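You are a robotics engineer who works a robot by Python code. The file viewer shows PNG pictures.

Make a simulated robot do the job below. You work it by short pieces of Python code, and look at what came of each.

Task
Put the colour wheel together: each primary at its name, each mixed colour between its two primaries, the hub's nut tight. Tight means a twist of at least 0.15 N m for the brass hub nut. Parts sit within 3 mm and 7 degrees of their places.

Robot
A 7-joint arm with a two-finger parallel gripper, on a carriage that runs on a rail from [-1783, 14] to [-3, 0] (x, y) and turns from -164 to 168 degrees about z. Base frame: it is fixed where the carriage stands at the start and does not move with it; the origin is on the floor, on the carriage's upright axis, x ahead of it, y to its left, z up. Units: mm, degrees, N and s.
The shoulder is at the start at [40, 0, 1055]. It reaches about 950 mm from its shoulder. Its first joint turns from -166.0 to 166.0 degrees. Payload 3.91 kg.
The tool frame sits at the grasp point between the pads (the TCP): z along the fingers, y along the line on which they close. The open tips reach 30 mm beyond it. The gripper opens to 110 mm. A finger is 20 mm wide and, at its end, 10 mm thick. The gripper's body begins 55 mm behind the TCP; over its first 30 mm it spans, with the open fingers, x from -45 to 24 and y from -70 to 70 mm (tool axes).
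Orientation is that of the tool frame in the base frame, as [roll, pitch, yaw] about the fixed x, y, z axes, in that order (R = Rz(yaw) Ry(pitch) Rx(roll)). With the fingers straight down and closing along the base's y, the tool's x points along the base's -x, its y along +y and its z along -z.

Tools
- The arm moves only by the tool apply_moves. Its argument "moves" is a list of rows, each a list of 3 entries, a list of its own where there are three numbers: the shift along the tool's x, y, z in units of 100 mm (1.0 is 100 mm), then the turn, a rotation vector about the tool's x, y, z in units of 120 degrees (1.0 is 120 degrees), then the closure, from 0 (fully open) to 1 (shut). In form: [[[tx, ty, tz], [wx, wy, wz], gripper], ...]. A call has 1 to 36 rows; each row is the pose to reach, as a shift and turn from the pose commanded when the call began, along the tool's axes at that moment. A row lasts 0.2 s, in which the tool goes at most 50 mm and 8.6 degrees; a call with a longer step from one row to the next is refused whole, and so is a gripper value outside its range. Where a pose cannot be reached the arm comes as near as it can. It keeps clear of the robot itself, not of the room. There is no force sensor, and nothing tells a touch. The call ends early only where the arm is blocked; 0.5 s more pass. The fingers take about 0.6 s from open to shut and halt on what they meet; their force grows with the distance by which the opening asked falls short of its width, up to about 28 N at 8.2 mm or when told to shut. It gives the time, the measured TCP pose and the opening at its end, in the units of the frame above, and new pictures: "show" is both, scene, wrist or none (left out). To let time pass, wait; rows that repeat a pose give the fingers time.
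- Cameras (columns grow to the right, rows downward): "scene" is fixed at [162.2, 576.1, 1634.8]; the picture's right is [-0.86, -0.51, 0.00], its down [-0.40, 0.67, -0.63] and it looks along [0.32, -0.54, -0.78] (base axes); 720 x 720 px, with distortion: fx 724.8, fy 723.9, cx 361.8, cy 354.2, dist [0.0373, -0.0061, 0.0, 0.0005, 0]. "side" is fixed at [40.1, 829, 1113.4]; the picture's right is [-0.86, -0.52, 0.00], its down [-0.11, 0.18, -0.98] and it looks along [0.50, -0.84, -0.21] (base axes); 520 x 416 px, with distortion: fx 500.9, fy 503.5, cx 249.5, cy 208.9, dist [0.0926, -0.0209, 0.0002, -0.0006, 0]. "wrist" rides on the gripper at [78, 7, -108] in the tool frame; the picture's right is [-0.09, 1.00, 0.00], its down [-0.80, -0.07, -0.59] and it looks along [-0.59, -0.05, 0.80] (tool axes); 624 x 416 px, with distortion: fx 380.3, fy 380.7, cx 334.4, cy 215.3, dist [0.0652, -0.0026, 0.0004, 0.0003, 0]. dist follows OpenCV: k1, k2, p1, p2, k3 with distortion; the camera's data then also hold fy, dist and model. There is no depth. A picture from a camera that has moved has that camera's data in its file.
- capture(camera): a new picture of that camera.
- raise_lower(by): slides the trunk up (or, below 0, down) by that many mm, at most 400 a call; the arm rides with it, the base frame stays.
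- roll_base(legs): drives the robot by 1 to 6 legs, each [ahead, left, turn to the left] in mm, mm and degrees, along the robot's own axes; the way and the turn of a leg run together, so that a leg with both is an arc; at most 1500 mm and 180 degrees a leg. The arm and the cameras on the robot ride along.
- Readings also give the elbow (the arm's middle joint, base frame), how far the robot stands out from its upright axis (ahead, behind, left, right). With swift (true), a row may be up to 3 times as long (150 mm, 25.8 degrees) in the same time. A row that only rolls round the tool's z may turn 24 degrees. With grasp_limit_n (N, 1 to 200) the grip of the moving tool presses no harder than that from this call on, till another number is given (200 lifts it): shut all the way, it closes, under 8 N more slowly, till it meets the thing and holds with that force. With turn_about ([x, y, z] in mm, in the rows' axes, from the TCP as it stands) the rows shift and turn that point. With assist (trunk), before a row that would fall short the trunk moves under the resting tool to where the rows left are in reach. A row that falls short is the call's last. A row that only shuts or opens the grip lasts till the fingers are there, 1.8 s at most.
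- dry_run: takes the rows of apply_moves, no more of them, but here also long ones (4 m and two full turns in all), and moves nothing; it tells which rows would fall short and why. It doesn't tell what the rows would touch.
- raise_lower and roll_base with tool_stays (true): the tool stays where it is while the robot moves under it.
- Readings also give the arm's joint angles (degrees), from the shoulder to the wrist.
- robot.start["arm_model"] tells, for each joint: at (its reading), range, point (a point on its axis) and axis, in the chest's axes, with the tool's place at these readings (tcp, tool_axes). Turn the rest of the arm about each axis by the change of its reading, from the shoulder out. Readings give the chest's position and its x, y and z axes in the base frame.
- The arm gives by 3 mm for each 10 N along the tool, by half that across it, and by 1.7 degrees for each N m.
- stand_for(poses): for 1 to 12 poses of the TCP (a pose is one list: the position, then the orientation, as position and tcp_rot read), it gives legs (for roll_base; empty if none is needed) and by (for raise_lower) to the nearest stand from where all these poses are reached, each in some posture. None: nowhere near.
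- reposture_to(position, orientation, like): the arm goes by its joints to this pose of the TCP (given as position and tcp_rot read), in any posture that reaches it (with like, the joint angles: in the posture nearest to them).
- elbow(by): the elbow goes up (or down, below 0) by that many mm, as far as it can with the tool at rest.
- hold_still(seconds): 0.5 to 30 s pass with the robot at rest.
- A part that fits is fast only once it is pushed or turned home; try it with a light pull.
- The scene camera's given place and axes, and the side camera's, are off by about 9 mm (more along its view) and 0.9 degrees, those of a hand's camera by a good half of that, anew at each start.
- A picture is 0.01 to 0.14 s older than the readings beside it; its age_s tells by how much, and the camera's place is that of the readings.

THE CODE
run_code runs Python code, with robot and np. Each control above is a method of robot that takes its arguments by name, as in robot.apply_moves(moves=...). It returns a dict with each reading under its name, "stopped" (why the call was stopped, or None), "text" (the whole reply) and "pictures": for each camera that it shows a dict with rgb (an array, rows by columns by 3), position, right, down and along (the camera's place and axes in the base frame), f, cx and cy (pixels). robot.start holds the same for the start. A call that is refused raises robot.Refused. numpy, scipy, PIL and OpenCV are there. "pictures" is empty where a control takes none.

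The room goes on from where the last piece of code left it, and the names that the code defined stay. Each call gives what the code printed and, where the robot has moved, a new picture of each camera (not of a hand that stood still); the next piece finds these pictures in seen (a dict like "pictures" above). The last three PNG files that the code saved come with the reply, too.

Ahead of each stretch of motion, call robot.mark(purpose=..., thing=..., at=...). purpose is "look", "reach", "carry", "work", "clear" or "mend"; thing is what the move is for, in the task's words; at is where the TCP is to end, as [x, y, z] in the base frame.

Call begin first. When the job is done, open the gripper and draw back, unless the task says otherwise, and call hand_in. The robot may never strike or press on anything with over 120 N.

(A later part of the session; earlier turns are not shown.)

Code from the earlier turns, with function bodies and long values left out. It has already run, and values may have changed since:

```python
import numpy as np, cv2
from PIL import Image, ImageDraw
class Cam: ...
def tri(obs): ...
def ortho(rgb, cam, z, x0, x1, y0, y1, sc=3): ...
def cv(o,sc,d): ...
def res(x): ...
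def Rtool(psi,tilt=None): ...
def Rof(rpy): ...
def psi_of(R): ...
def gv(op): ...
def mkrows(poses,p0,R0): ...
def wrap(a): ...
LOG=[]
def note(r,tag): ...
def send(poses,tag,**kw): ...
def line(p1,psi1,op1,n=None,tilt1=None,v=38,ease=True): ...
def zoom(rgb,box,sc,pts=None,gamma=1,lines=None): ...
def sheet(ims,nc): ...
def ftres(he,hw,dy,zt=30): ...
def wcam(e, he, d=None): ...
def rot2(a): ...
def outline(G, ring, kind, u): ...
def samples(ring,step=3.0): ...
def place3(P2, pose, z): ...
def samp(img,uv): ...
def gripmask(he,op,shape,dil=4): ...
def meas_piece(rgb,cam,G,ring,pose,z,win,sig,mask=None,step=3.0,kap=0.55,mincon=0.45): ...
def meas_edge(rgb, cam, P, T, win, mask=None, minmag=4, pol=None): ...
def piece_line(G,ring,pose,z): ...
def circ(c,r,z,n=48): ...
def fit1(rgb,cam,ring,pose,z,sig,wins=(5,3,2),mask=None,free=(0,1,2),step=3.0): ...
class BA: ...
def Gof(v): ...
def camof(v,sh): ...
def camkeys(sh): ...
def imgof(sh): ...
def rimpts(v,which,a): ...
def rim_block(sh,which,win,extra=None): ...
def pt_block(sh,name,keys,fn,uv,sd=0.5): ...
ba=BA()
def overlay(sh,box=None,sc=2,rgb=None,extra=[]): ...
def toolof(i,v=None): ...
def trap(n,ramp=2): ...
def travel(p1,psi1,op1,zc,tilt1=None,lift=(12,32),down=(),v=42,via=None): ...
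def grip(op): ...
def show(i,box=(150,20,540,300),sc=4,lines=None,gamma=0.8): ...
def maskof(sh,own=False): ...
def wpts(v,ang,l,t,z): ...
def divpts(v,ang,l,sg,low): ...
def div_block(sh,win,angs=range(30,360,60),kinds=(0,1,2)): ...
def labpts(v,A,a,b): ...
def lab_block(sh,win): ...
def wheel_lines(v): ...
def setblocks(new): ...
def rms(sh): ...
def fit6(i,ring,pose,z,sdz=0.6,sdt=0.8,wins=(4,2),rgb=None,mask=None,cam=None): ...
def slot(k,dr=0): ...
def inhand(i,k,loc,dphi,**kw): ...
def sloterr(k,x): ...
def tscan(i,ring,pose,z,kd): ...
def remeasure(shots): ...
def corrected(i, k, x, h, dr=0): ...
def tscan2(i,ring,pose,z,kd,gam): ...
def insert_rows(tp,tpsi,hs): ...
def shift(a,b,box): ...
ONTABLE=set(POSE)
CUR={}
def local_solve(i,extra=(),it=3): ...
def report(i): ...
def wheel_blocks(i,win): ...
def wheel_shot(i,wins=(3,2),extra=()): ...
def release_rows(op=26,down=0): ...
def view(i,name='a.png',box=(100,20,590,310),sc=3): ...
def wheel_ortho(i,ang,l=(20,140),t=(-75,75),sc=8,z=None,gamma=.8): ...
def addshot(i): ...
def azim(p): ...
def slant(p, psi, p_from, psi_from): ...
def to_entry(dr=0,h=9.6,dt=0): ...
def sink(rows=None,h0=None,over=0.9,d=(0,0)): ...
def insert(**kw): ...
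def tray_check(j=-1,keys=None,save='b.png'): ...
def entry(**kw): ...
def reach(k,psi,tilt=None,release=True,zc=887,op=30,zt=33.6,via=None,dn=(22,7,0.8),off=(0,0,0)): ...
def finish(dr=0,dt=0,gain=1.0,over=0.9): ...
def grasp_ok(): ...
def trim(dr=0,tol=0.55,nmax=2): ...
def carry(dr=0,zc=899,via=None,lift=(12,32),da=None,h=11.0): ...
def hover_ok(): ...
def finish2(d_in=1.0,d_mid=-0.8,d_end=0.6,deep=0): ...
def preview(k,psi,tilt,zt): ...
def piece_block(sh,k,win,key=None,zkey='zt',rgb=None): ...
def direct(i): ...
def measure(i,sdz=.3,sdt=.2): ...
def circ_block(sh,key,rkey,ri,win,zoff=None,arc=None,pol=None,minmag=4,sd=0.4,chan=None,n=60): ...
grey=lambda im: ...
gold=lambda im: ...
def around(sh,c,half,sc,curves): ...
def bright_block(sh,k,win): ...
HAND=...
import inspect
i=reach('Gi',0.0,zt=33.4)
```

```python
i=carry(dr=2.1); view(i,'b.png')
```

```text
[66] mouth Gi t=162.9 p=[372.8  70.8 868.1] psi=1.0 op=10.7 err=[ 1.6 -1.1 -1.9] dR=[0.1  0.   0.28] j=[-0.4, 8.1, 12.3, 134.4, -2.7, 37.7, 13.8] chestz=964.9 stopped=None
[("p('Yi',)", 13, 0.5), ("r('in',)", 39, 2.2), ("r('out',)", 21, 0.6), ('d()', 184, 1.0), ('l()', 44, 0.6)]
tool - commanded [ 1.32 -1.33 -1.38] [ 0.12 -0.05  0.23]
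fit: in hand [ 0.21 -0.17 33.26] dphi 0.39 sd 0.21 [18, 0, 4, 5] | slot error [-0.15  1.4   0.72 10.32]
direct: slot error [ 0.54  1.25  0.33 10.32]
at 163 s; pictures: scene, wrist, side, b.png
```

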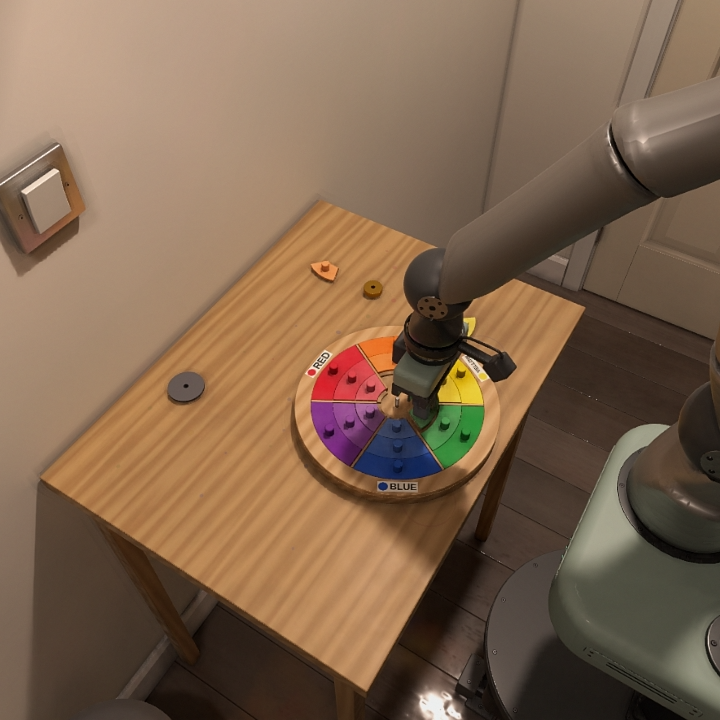

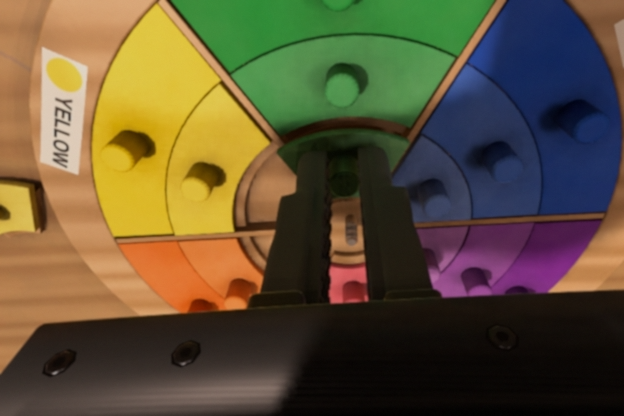

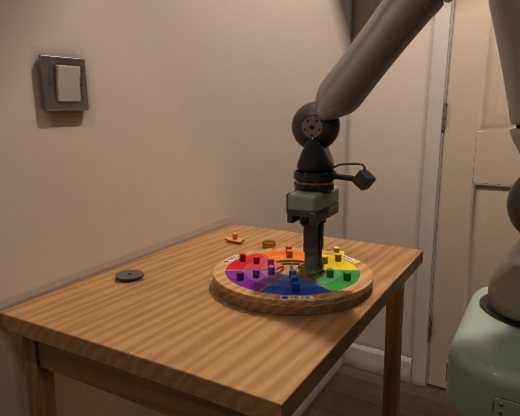

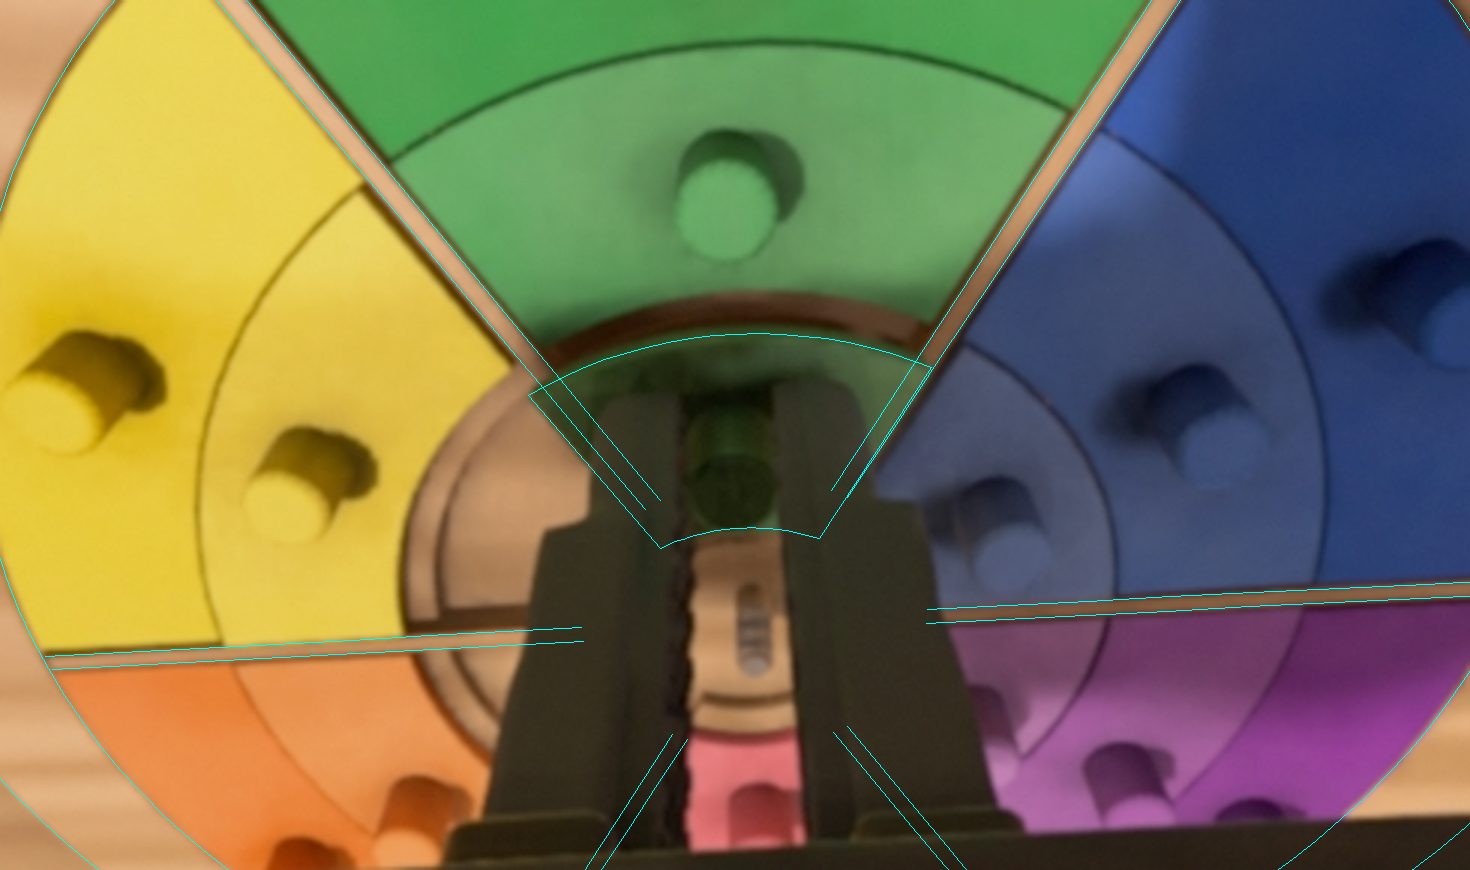

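```python
CUR['x']=0.6*CUR['x']+0.4*CUR['xfit']
i=finish2(2.1,0.0,2.0,deep=0.1); show(i,(150,20,540,300),4).save('a.png')
```

```text
first step [-1.82  1.32 -0.72] -0.48
[67] in Gi t=164.3 p=[370.1  73.3 859.6] psi=0.4 op=10.7 err=[0.6 0.1 0.5] dR=[ 0.   -0.3   0.16] j=[-0.9, 9.0, 12.3, 135.4, -3.4, 35.5, 15.4] chestz=964.9 stopped=None
[("p('Yi',)", 10, 0.6), ("r('in',)", 31, 2.5), ("r('out',)", 17, 1.2), ('d()', 186, 0.9), ('l()', 42, 0.6)]
tool - commanded [ 0.73 -0.61 -0.02] [ 0.13 -0.28  0.22]
fit: in hand [ 0.34  0.16 33.26] dphi -0.47 sd 0.06 [0, 0, 4, 5] | slot error [ 2.18 -0.95 -0.48  0.86]
direct: slot error [ 2.46 -0.73 -0.01  0.86]
at 164 s; pictures: scene, wrist, side, a.png
```

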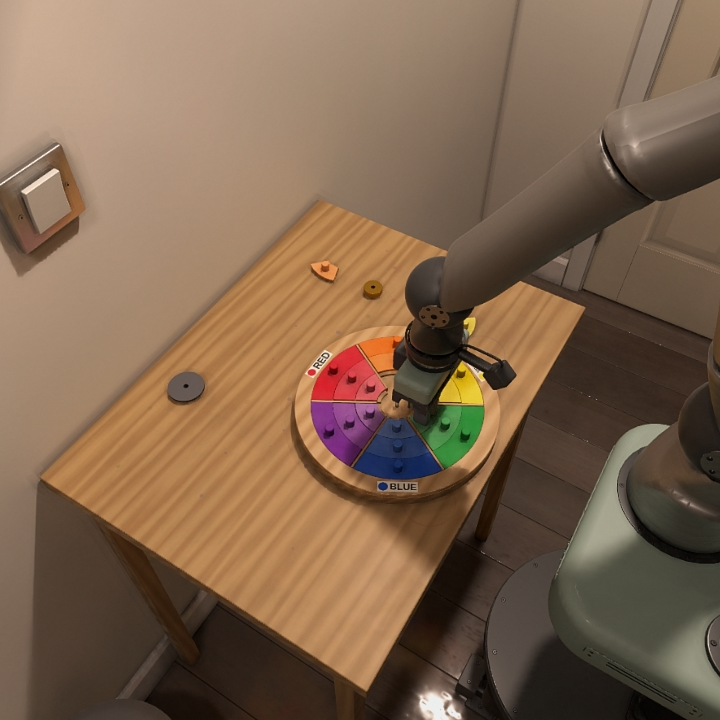

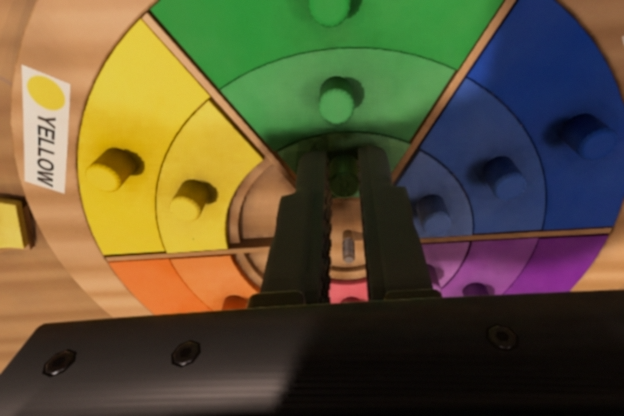

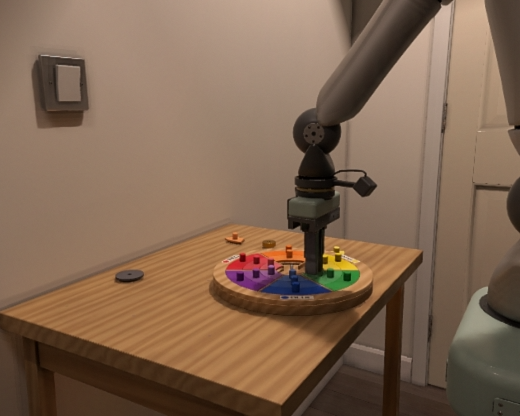

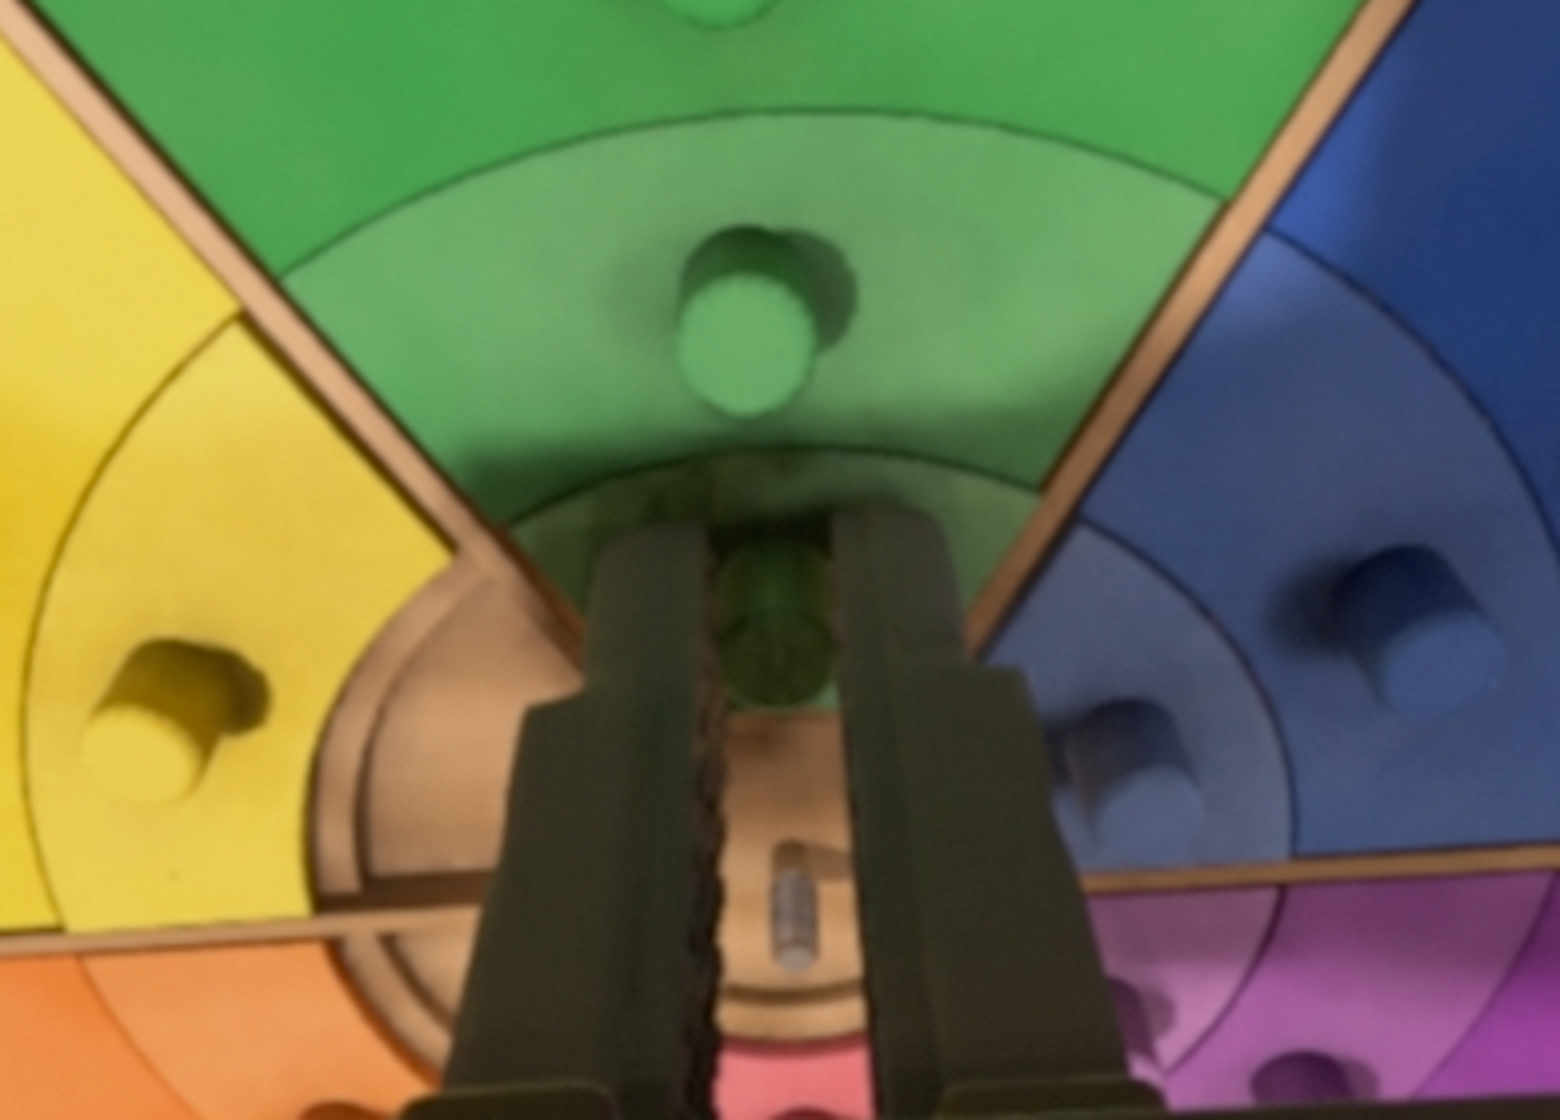

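```python
i=reach('Yi',6.0,zt=33.4); grasp_ok(); view(i,'a.png'); tray_check()
```

```text
[68] grasp Yi t=167.3 p=[ 400.  -111.9  840.6] psi=6.1 op=29.7 err=[-0.3 -0.8  0.1] dR=[0.1  0.01 0.1 ] j=[20.5, 16.0, 3.6, 129.4, -1.5, 34.6, -21.9] chestz=965.5 stopped=None
[("p('Yi',)", 13, 0.8), ("r('in',)", 15, 1.4), ("r('out',)", 8, 1.0), ('d()', 25, 0.5), ('l()', 21, 0.5)]
tool - commanded [-0.77  0.05  0.21] [ 0.18 -0.06  0.2 ]
knob in tool [-0.72 -0.23 33.61] phi 186.04
at 167 s; pictures: scene, wrist, side, a.png, b.png
```

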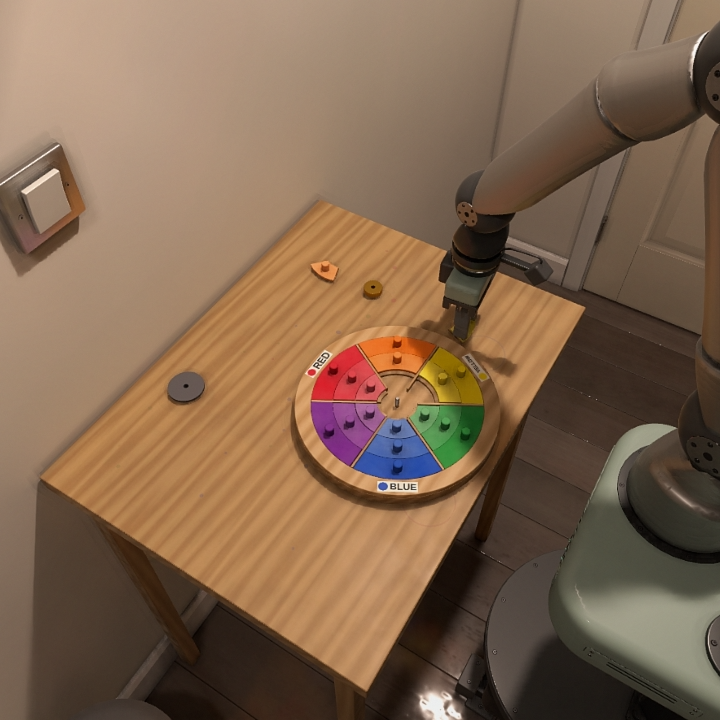

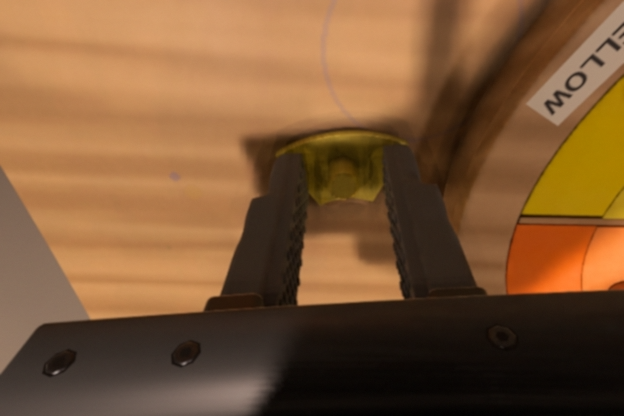

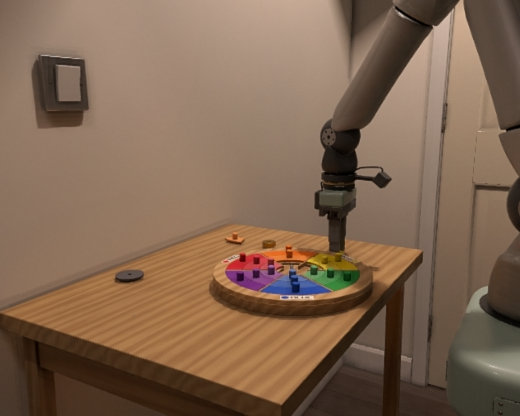

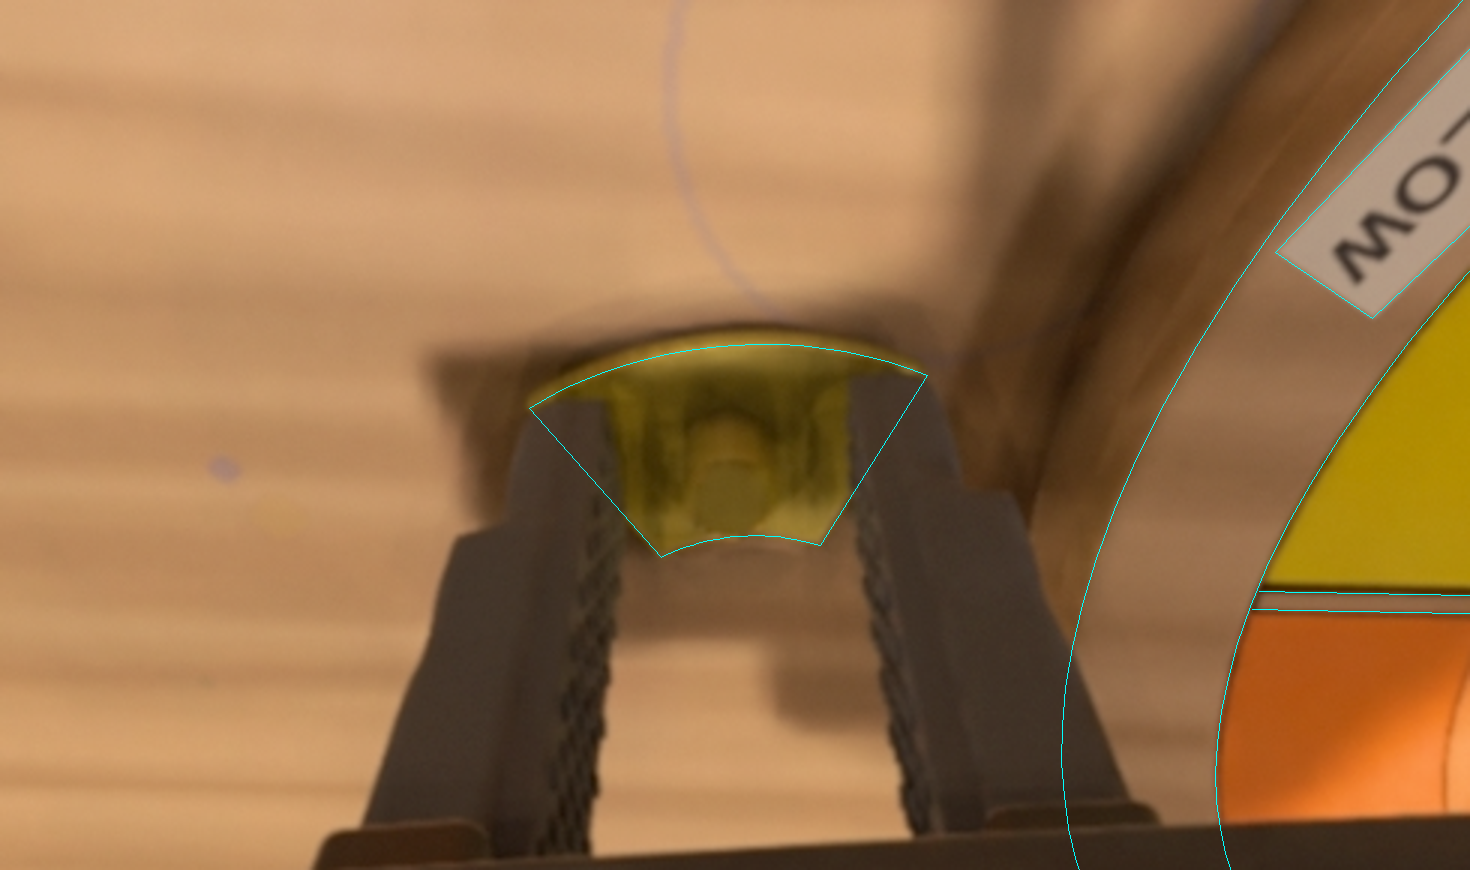

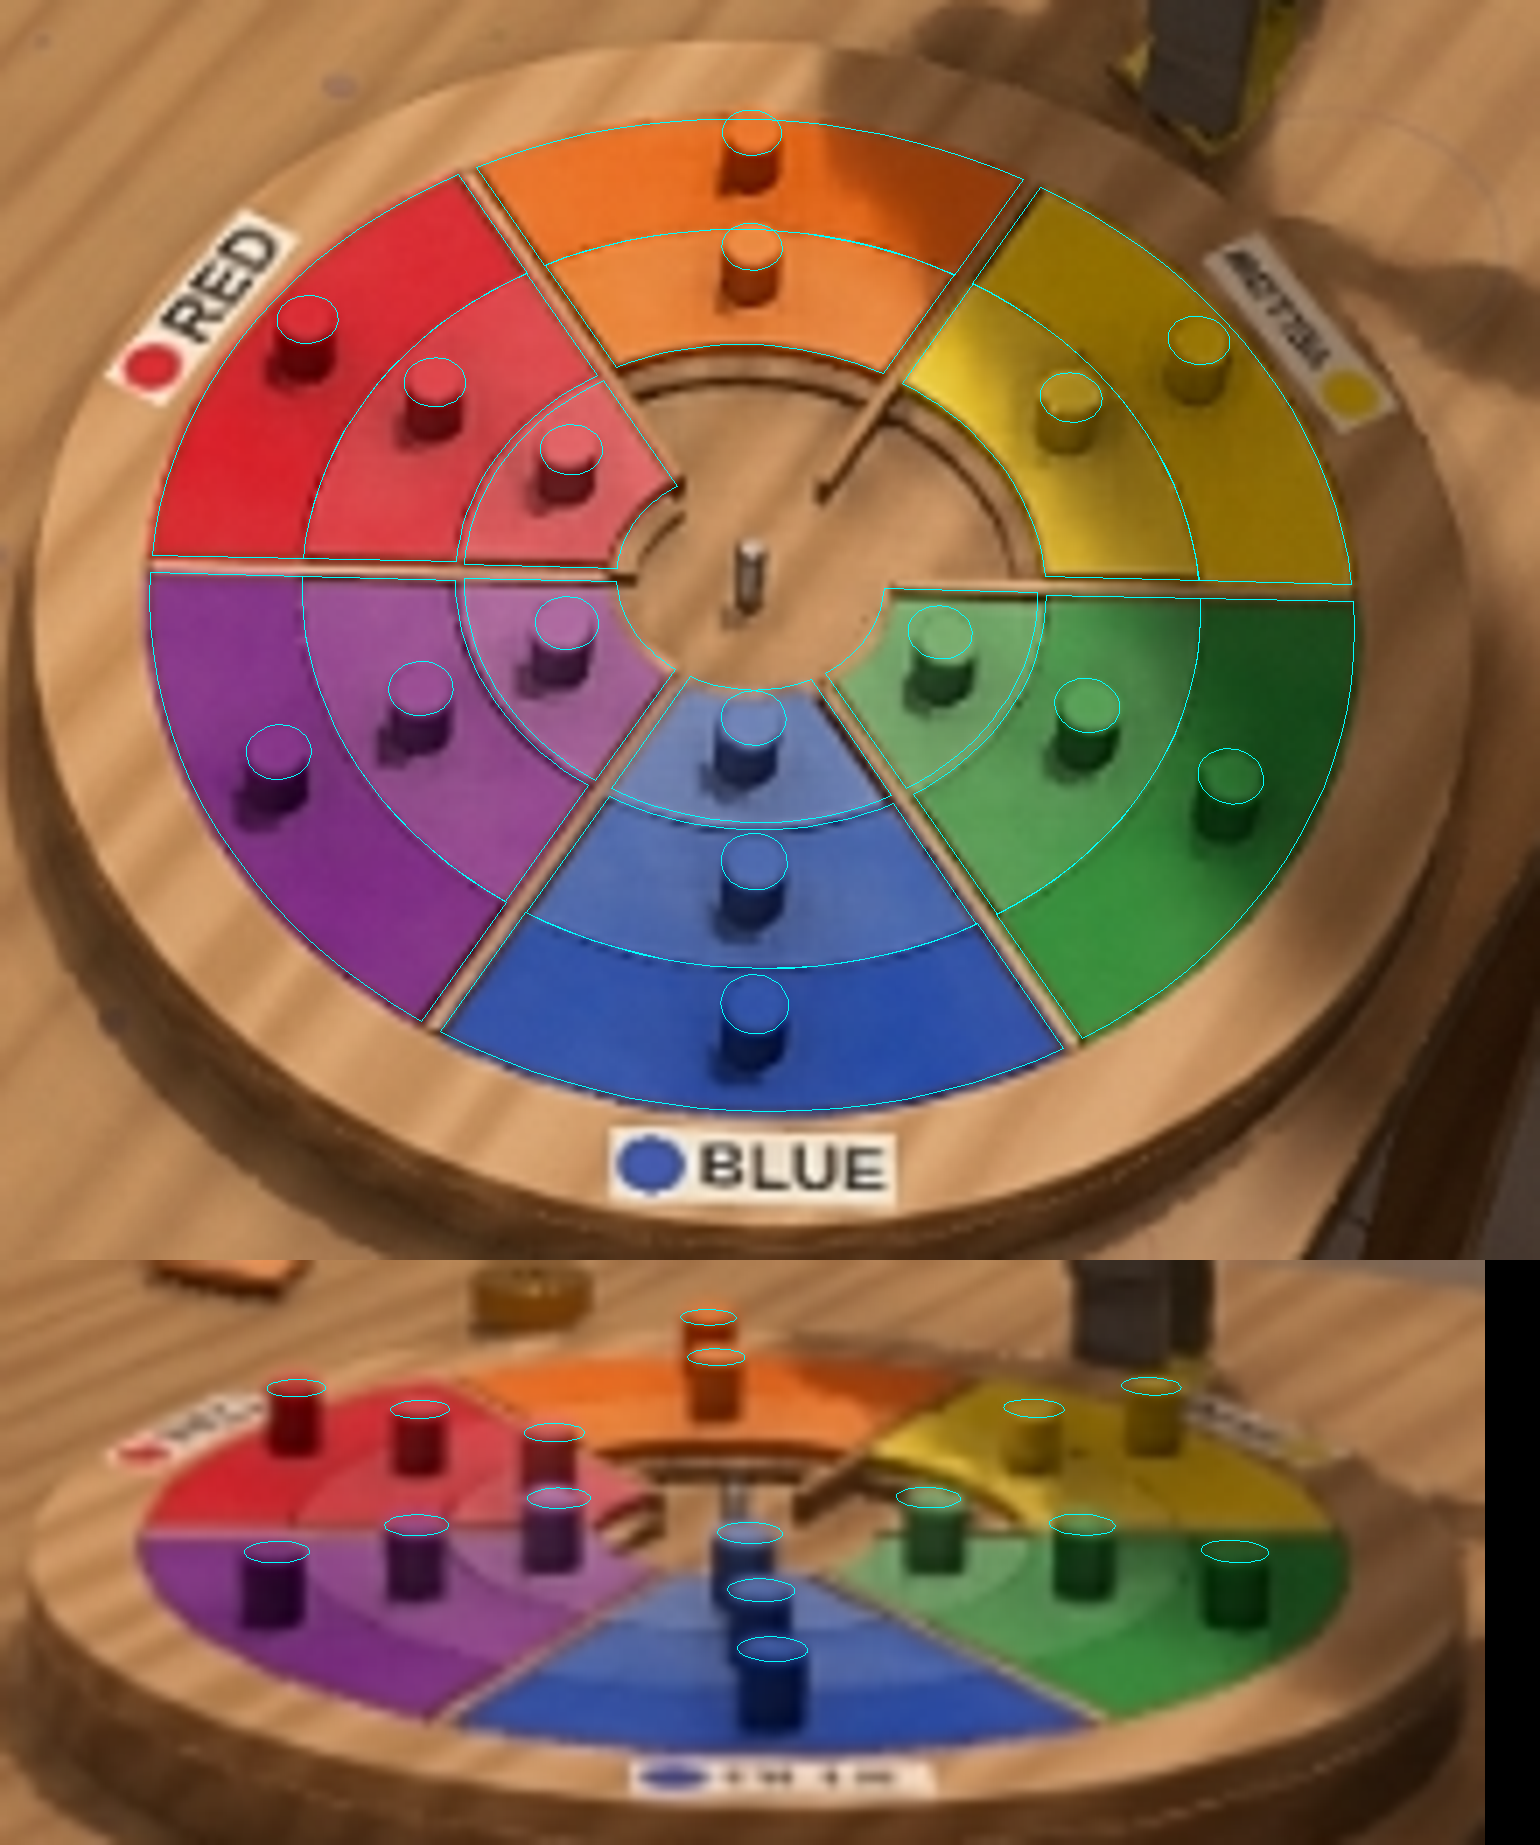

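```python
i=carry(dr=2.1); view(i,'b.png')
```

```text
[69] mouth Yi t=170.7 p=[391.7  34.3 870.9] psi=59.6 op=11.1 err=[0.8 0.  0.6] dR=[0.05 0.09 0.06] j=[10.4, 9.9, 17.1, 132.1, -4.5, 38.6, -49.6] chestz=965.4 stopped=None
[("r('in',)", 63, 1.3), ("r('out',)", 31, 1.2), ('d()', 196, 1.1), ('l()', 22, 0.3)]
tool - commanded [0.35 0.48 0.31] [0.11 0.03 0.08]
no fit
direct: slot error [ 1.37  0.19 -0.12 12.02]
at 171 s; pictures: scene, wrist, side, b.png
```

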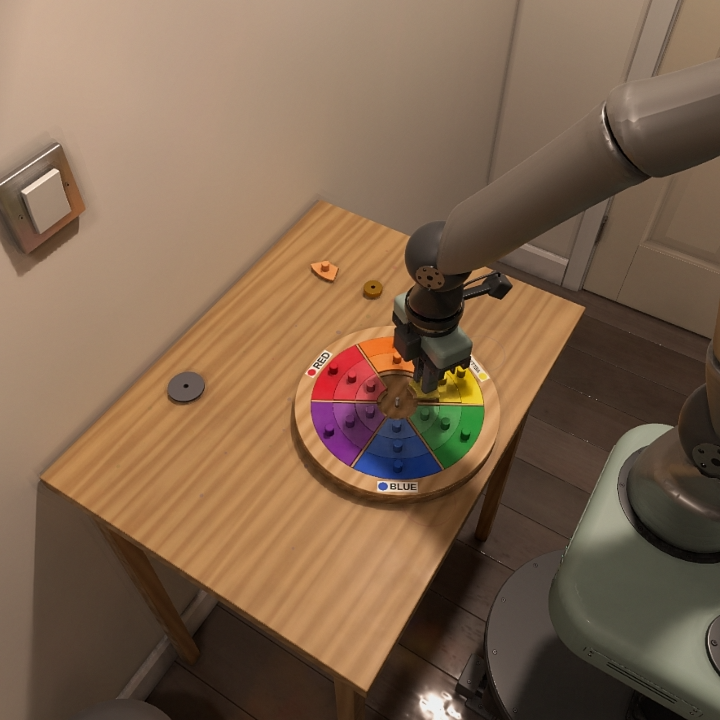

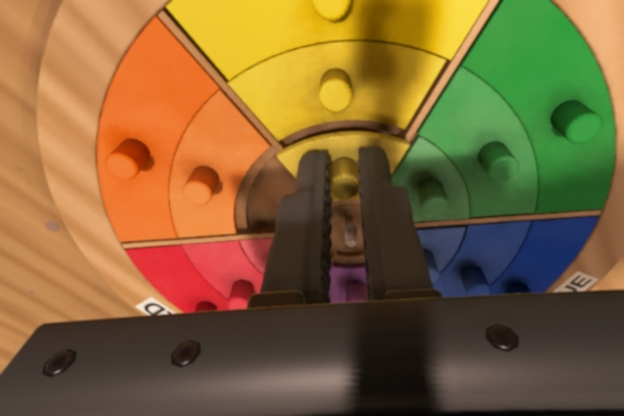

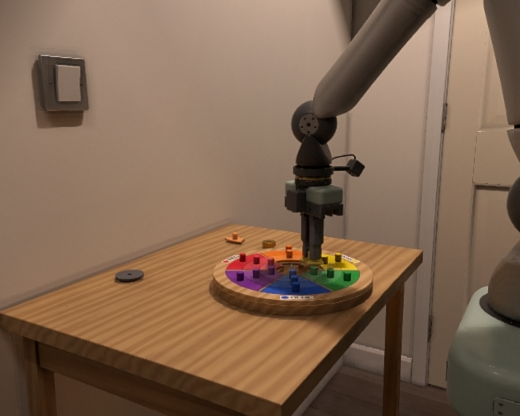

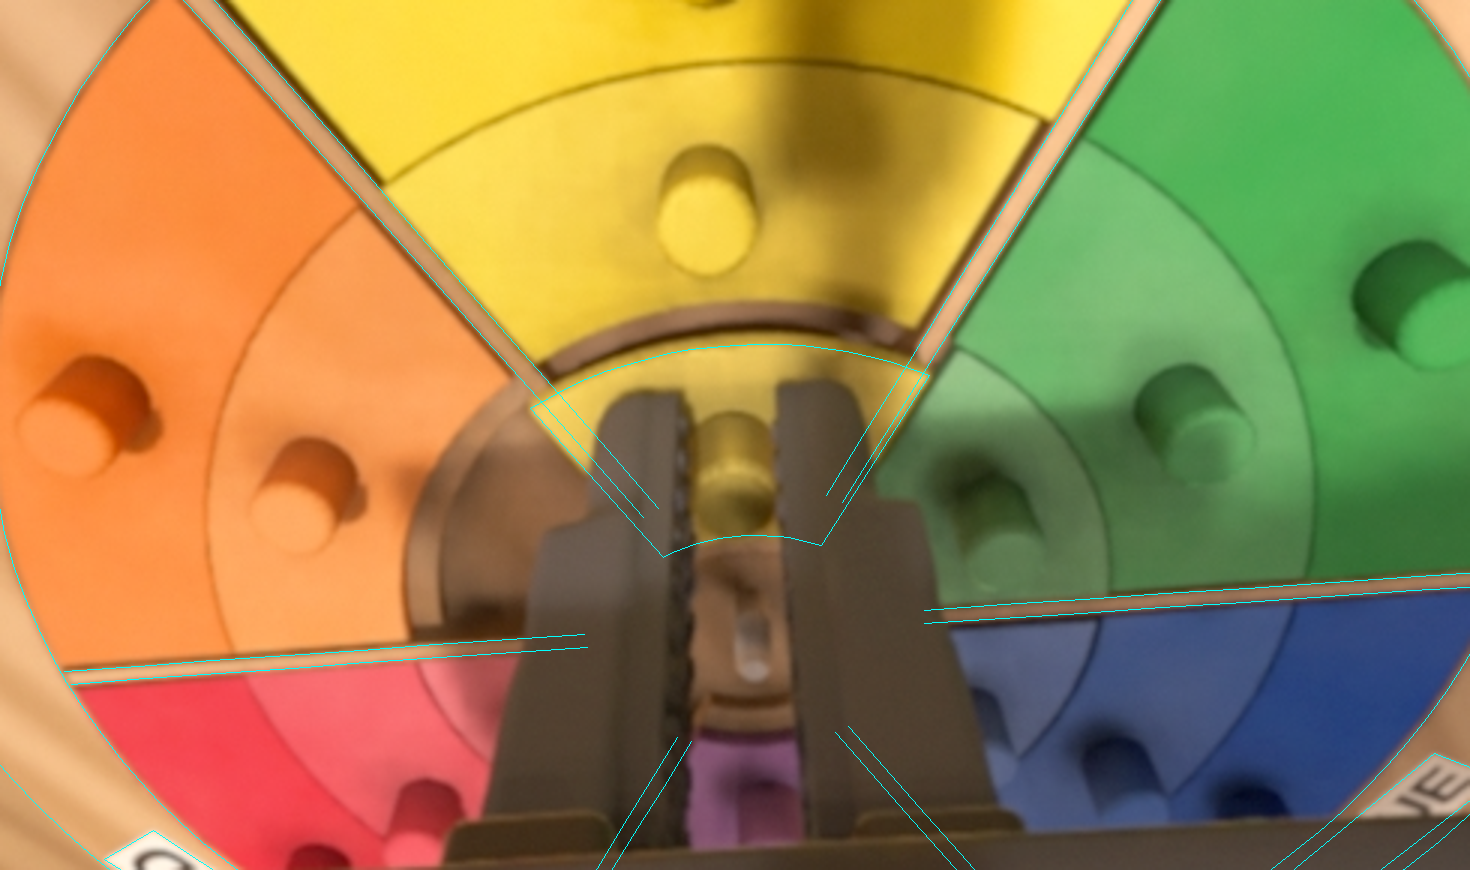

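```python
i=finish2(2.1,0.5,1.9,deep=0.1); show(i,(150,20,540,300),4).save('a.png')
```

```text
first step [-0.53 -0.54 -2.42] 0.12
[70] in Yi t=172.1 p=[390.9  34.6 857.7] psi=59.6 op=11.1 err=[ 0.4  0.7 -0.1] dR=[ 0.22 -0.01 -0.06] j=[10.2, 11.3, 16.8, 132.9, -5.2, 36.3, -49.1] chestz=965.5 stopped=None
[("r('in',)", 49, 1.5), ("r('out',)", 32, 1.2), ('d()', 204, 1.1)]
tool - commanded [0.18 0.24 0.66] [ 0.2  -0.07  0.01]
fit: in hand [-1.36 -0.11 33.61] dphi 0.21 sd 0.07 [0, 0, 3, 4] | slot error [ 1.47  0.1   0.14 -0.15]
direct: slot error [ 2.11 -0.01 -0.07 -0.15]
at 172 s; pictures: scene, wrist, side, a.png
```

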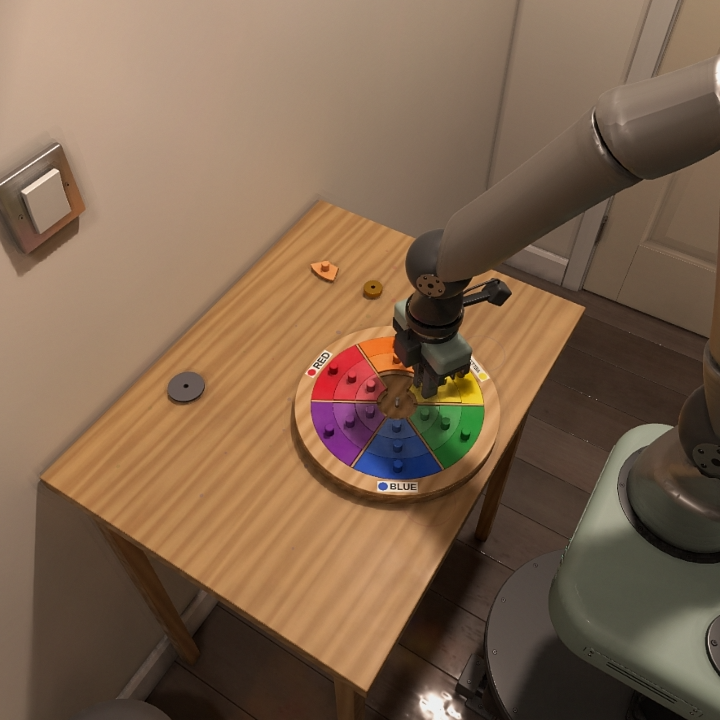

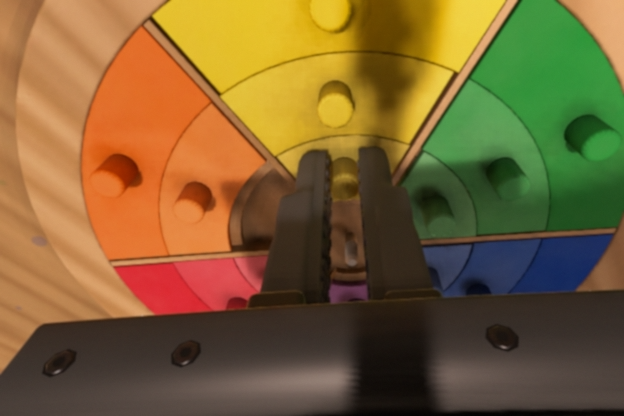

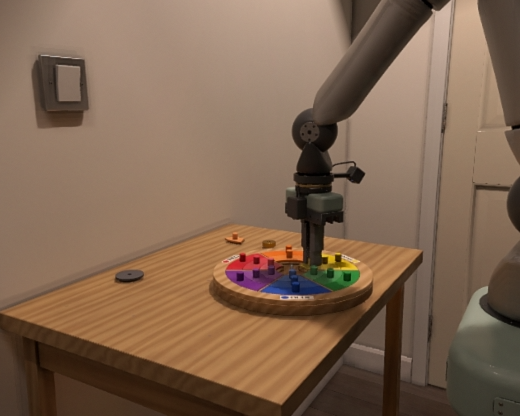

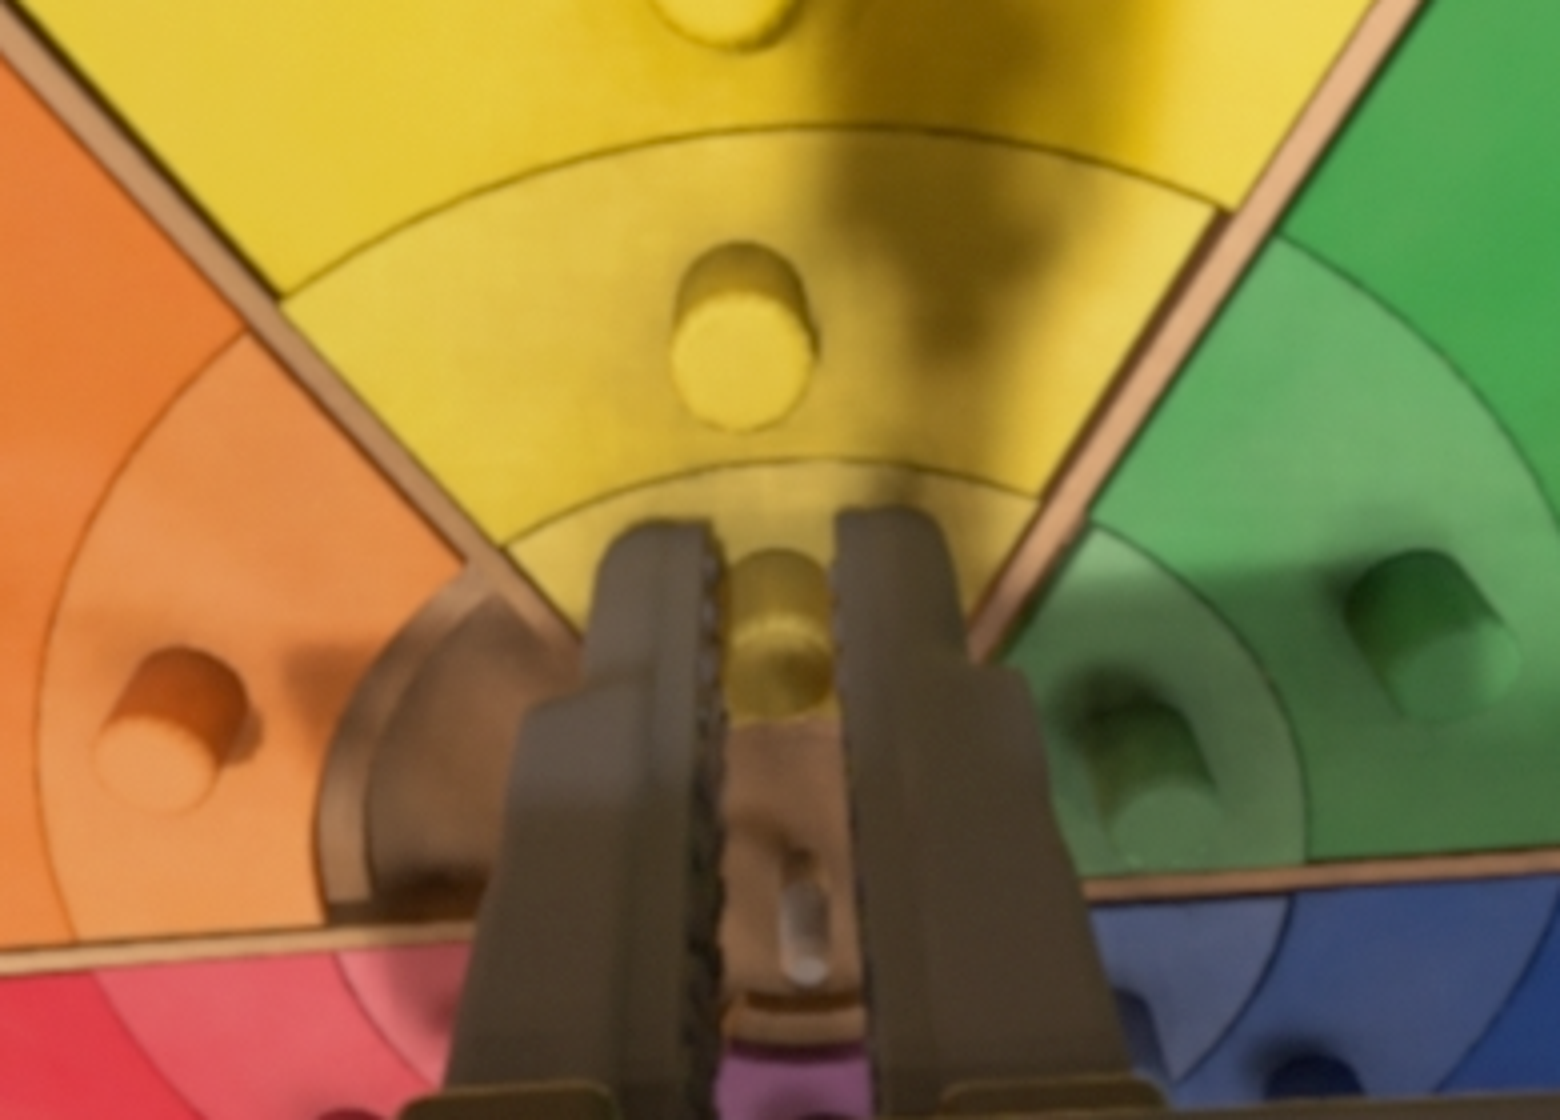

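```python
print(HAND)
for psi in (60,68,77): preview('Oi',psi,None,33.4)
```

```text
[[ -45.          -22.          -55.        ]
 [ -45.          -22.         -110.        ]
 [ -45.           22.          -55.        ]
 [ -45.           22.         -110.        ]
 [  24.          -70.          -55.        ]
 [  24.          -70.         -110.        ]
 [  24.           70.          -55.        ]
 [  24.           70.         -110.        ]
 [ -26.          -70.          -55.        ]
 [ -26.          -70.         -110.        ]
 [ -26.           70.          -55.        ]
 [ -26.           70.         -110.        ]
 [ 110.          -15.          -95.        ]
 [ 110.          -15.         -150.        ]
 [ 110.           30.          -95.        ]
 [ 110.           30.         -150.        ]
 [  48.            0.         -120.        ]
 [  48.            0.         -205.        ]
 [  48.            0.         -255.        ]
 [  42.12396297   23.01242585 -120.        ]
 [  42.12396297   23.01242585 -205.        ]
 [  42.12396297   23.01242585 -255.        ]
 [  25.93451068   40.39060727 -120.        ]
 [  25.93451068   40.39060727 -205.        ]
 [  25.93451068   40.39060727 -255.        ]
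 [   3.39538568   47.87975936 -120.        ]
 [   3.39538568   47.87975936 -205.        ]
 [   3.39538568   47.87975936 -255.        ]
 [ -19.97504815   43.64627649 -120.        ]
 [ -19.97504815   43.64627649 -205.        ]
 [ -19.97504815   43.64627649 -255.        ]
 [ -38.45489355   28.72666292 -120.        ]
 [ -38.45489355   28.72666292 -205.        ]
 [ -38.45489355   28.72666292 -255.        ]
 [ -47.51963984    6.77376039 -120.        ]
 [ -47.51963984    6.77376039 -205.        ]
 [ -47.51963984    6.77376039 -255.        ]
 [ -44.94992099  -16.83759493 -120.        ]
 [ -44.94992099  -16.83759493 -205.        ]
 [ -44.94992099  -16.83759493 -255.        ]
 [ -31.3748938   -36.32651977 -120.        ]
 [ -31.3748938   -36.32651977 -205.        ]
 [ -31.3748938   -36.32651977 -255.        ]
 [ -10.11819837  -46.92144565 -120.        ]
 [ -10.11819837  -46.92144565 -205.        ]
 [ -10.11819837  -46.92144565 -255.        ]
 [  13.6157849   -46.02836518 -120.        ]
 [  13.6157849   -46.02836518 -205.        ]
 [  13.6157849   -46.02836518 -255.        ]
 [  34.01614917  -33.86593563 -120.        ]
 [  34.01614917  -33.86593563 -205.        ]
 [  34.01614917  -33.86593563 -255.        ]
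 [  46.08817376  -13.41194391 -120.        ]
 [  46.08817376  -13.41194391 -205.        ]
 [  46.08817376  -13.41194391 -255.        ]]
13 max x of the hand [464. 476. 500. 536. 572. 609. 645. 681. 705. 717. 717. 717. 717.] top 1141.8538667473265 every row is in reach
13 max x of the hand [464. 476. 500. 537. 573. 609. 646. 682. 706. 718. 718. 718. 718.] top 1141.8538667473265 every row is in reach
13 max x of the hand [464. 476. 501. 537. 574. 610. 646. 682. 706. 718. 718. 718. 718.] top 1141.8538667473265 every row is in reach
at 172 s; pictures: scene, wrist, side
```

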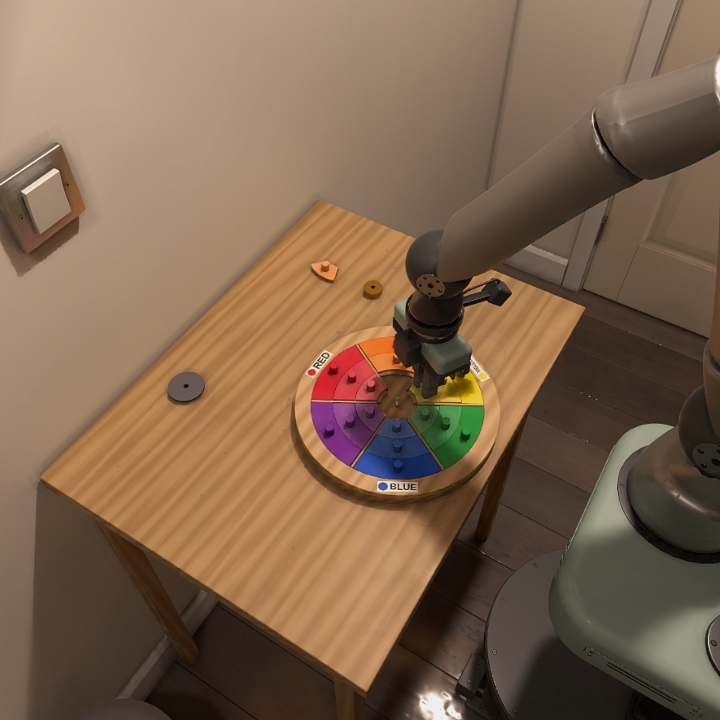

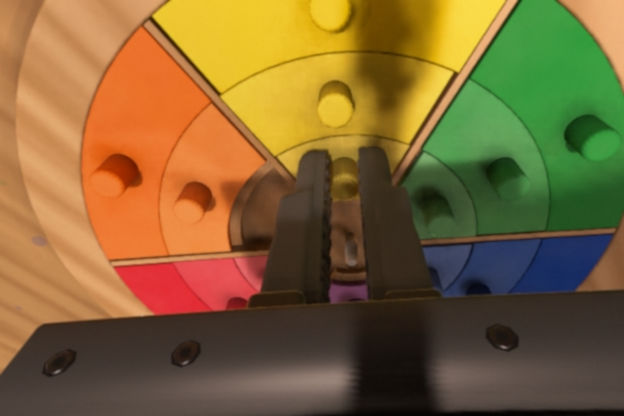

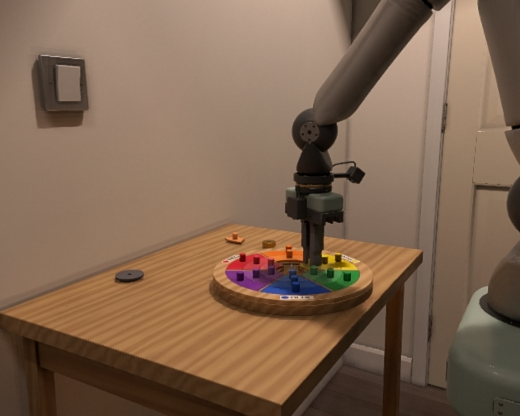

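```python
i=reach('Oi',72.0,zt=33.4)
for w in (5,3,2):
    setblocks([bright_block(i,'Oi',w)]); local_solve(i,('Oi',))
report(i); p,R=toolof(i); loc=R.T@(np.r_[ba.v['Oi'][:2],ba.v['zt']]-p)
CUR.update(loc=loc,dphi=ba.v['Oi'][2]-psi_of(R)); print(loc.round(2),ba.v['Oi'].round(2)); grasp_ok()
ONTABLE.add('Oi'); view(i,'a.png'); ONTABLE.discard('Oi'); tray_check()
```

```text
[71] grasp Oi t=175.7 p=[ 643.8 -107.1  841.1] psi=72.0 op=30.0 err=[ 0.3 -0.7  0.6] dR=[-0. -0.  0.] j=[18.1, 44.7, 13.1, 79.3, -11.0, 57.2, -74.7] chestz=965.4 stopped=None
[]
tool - commanded [ 0.02 -0.3   0.18] [-0.01  0.02  0.02]
knob in tool [-0.29  0.1  33.58] phi 77.24
[("b('Oi',)", 18, 0.8)]
tool - commanded [-0.22  0.22  0.08] [-0.01  0.03  0.02]
[ 0.14 -0.3  33.48] [ 643.5  -106.44   77.27]
at 176 s; pictures: scene, wrist, side, a.png, b.png
```

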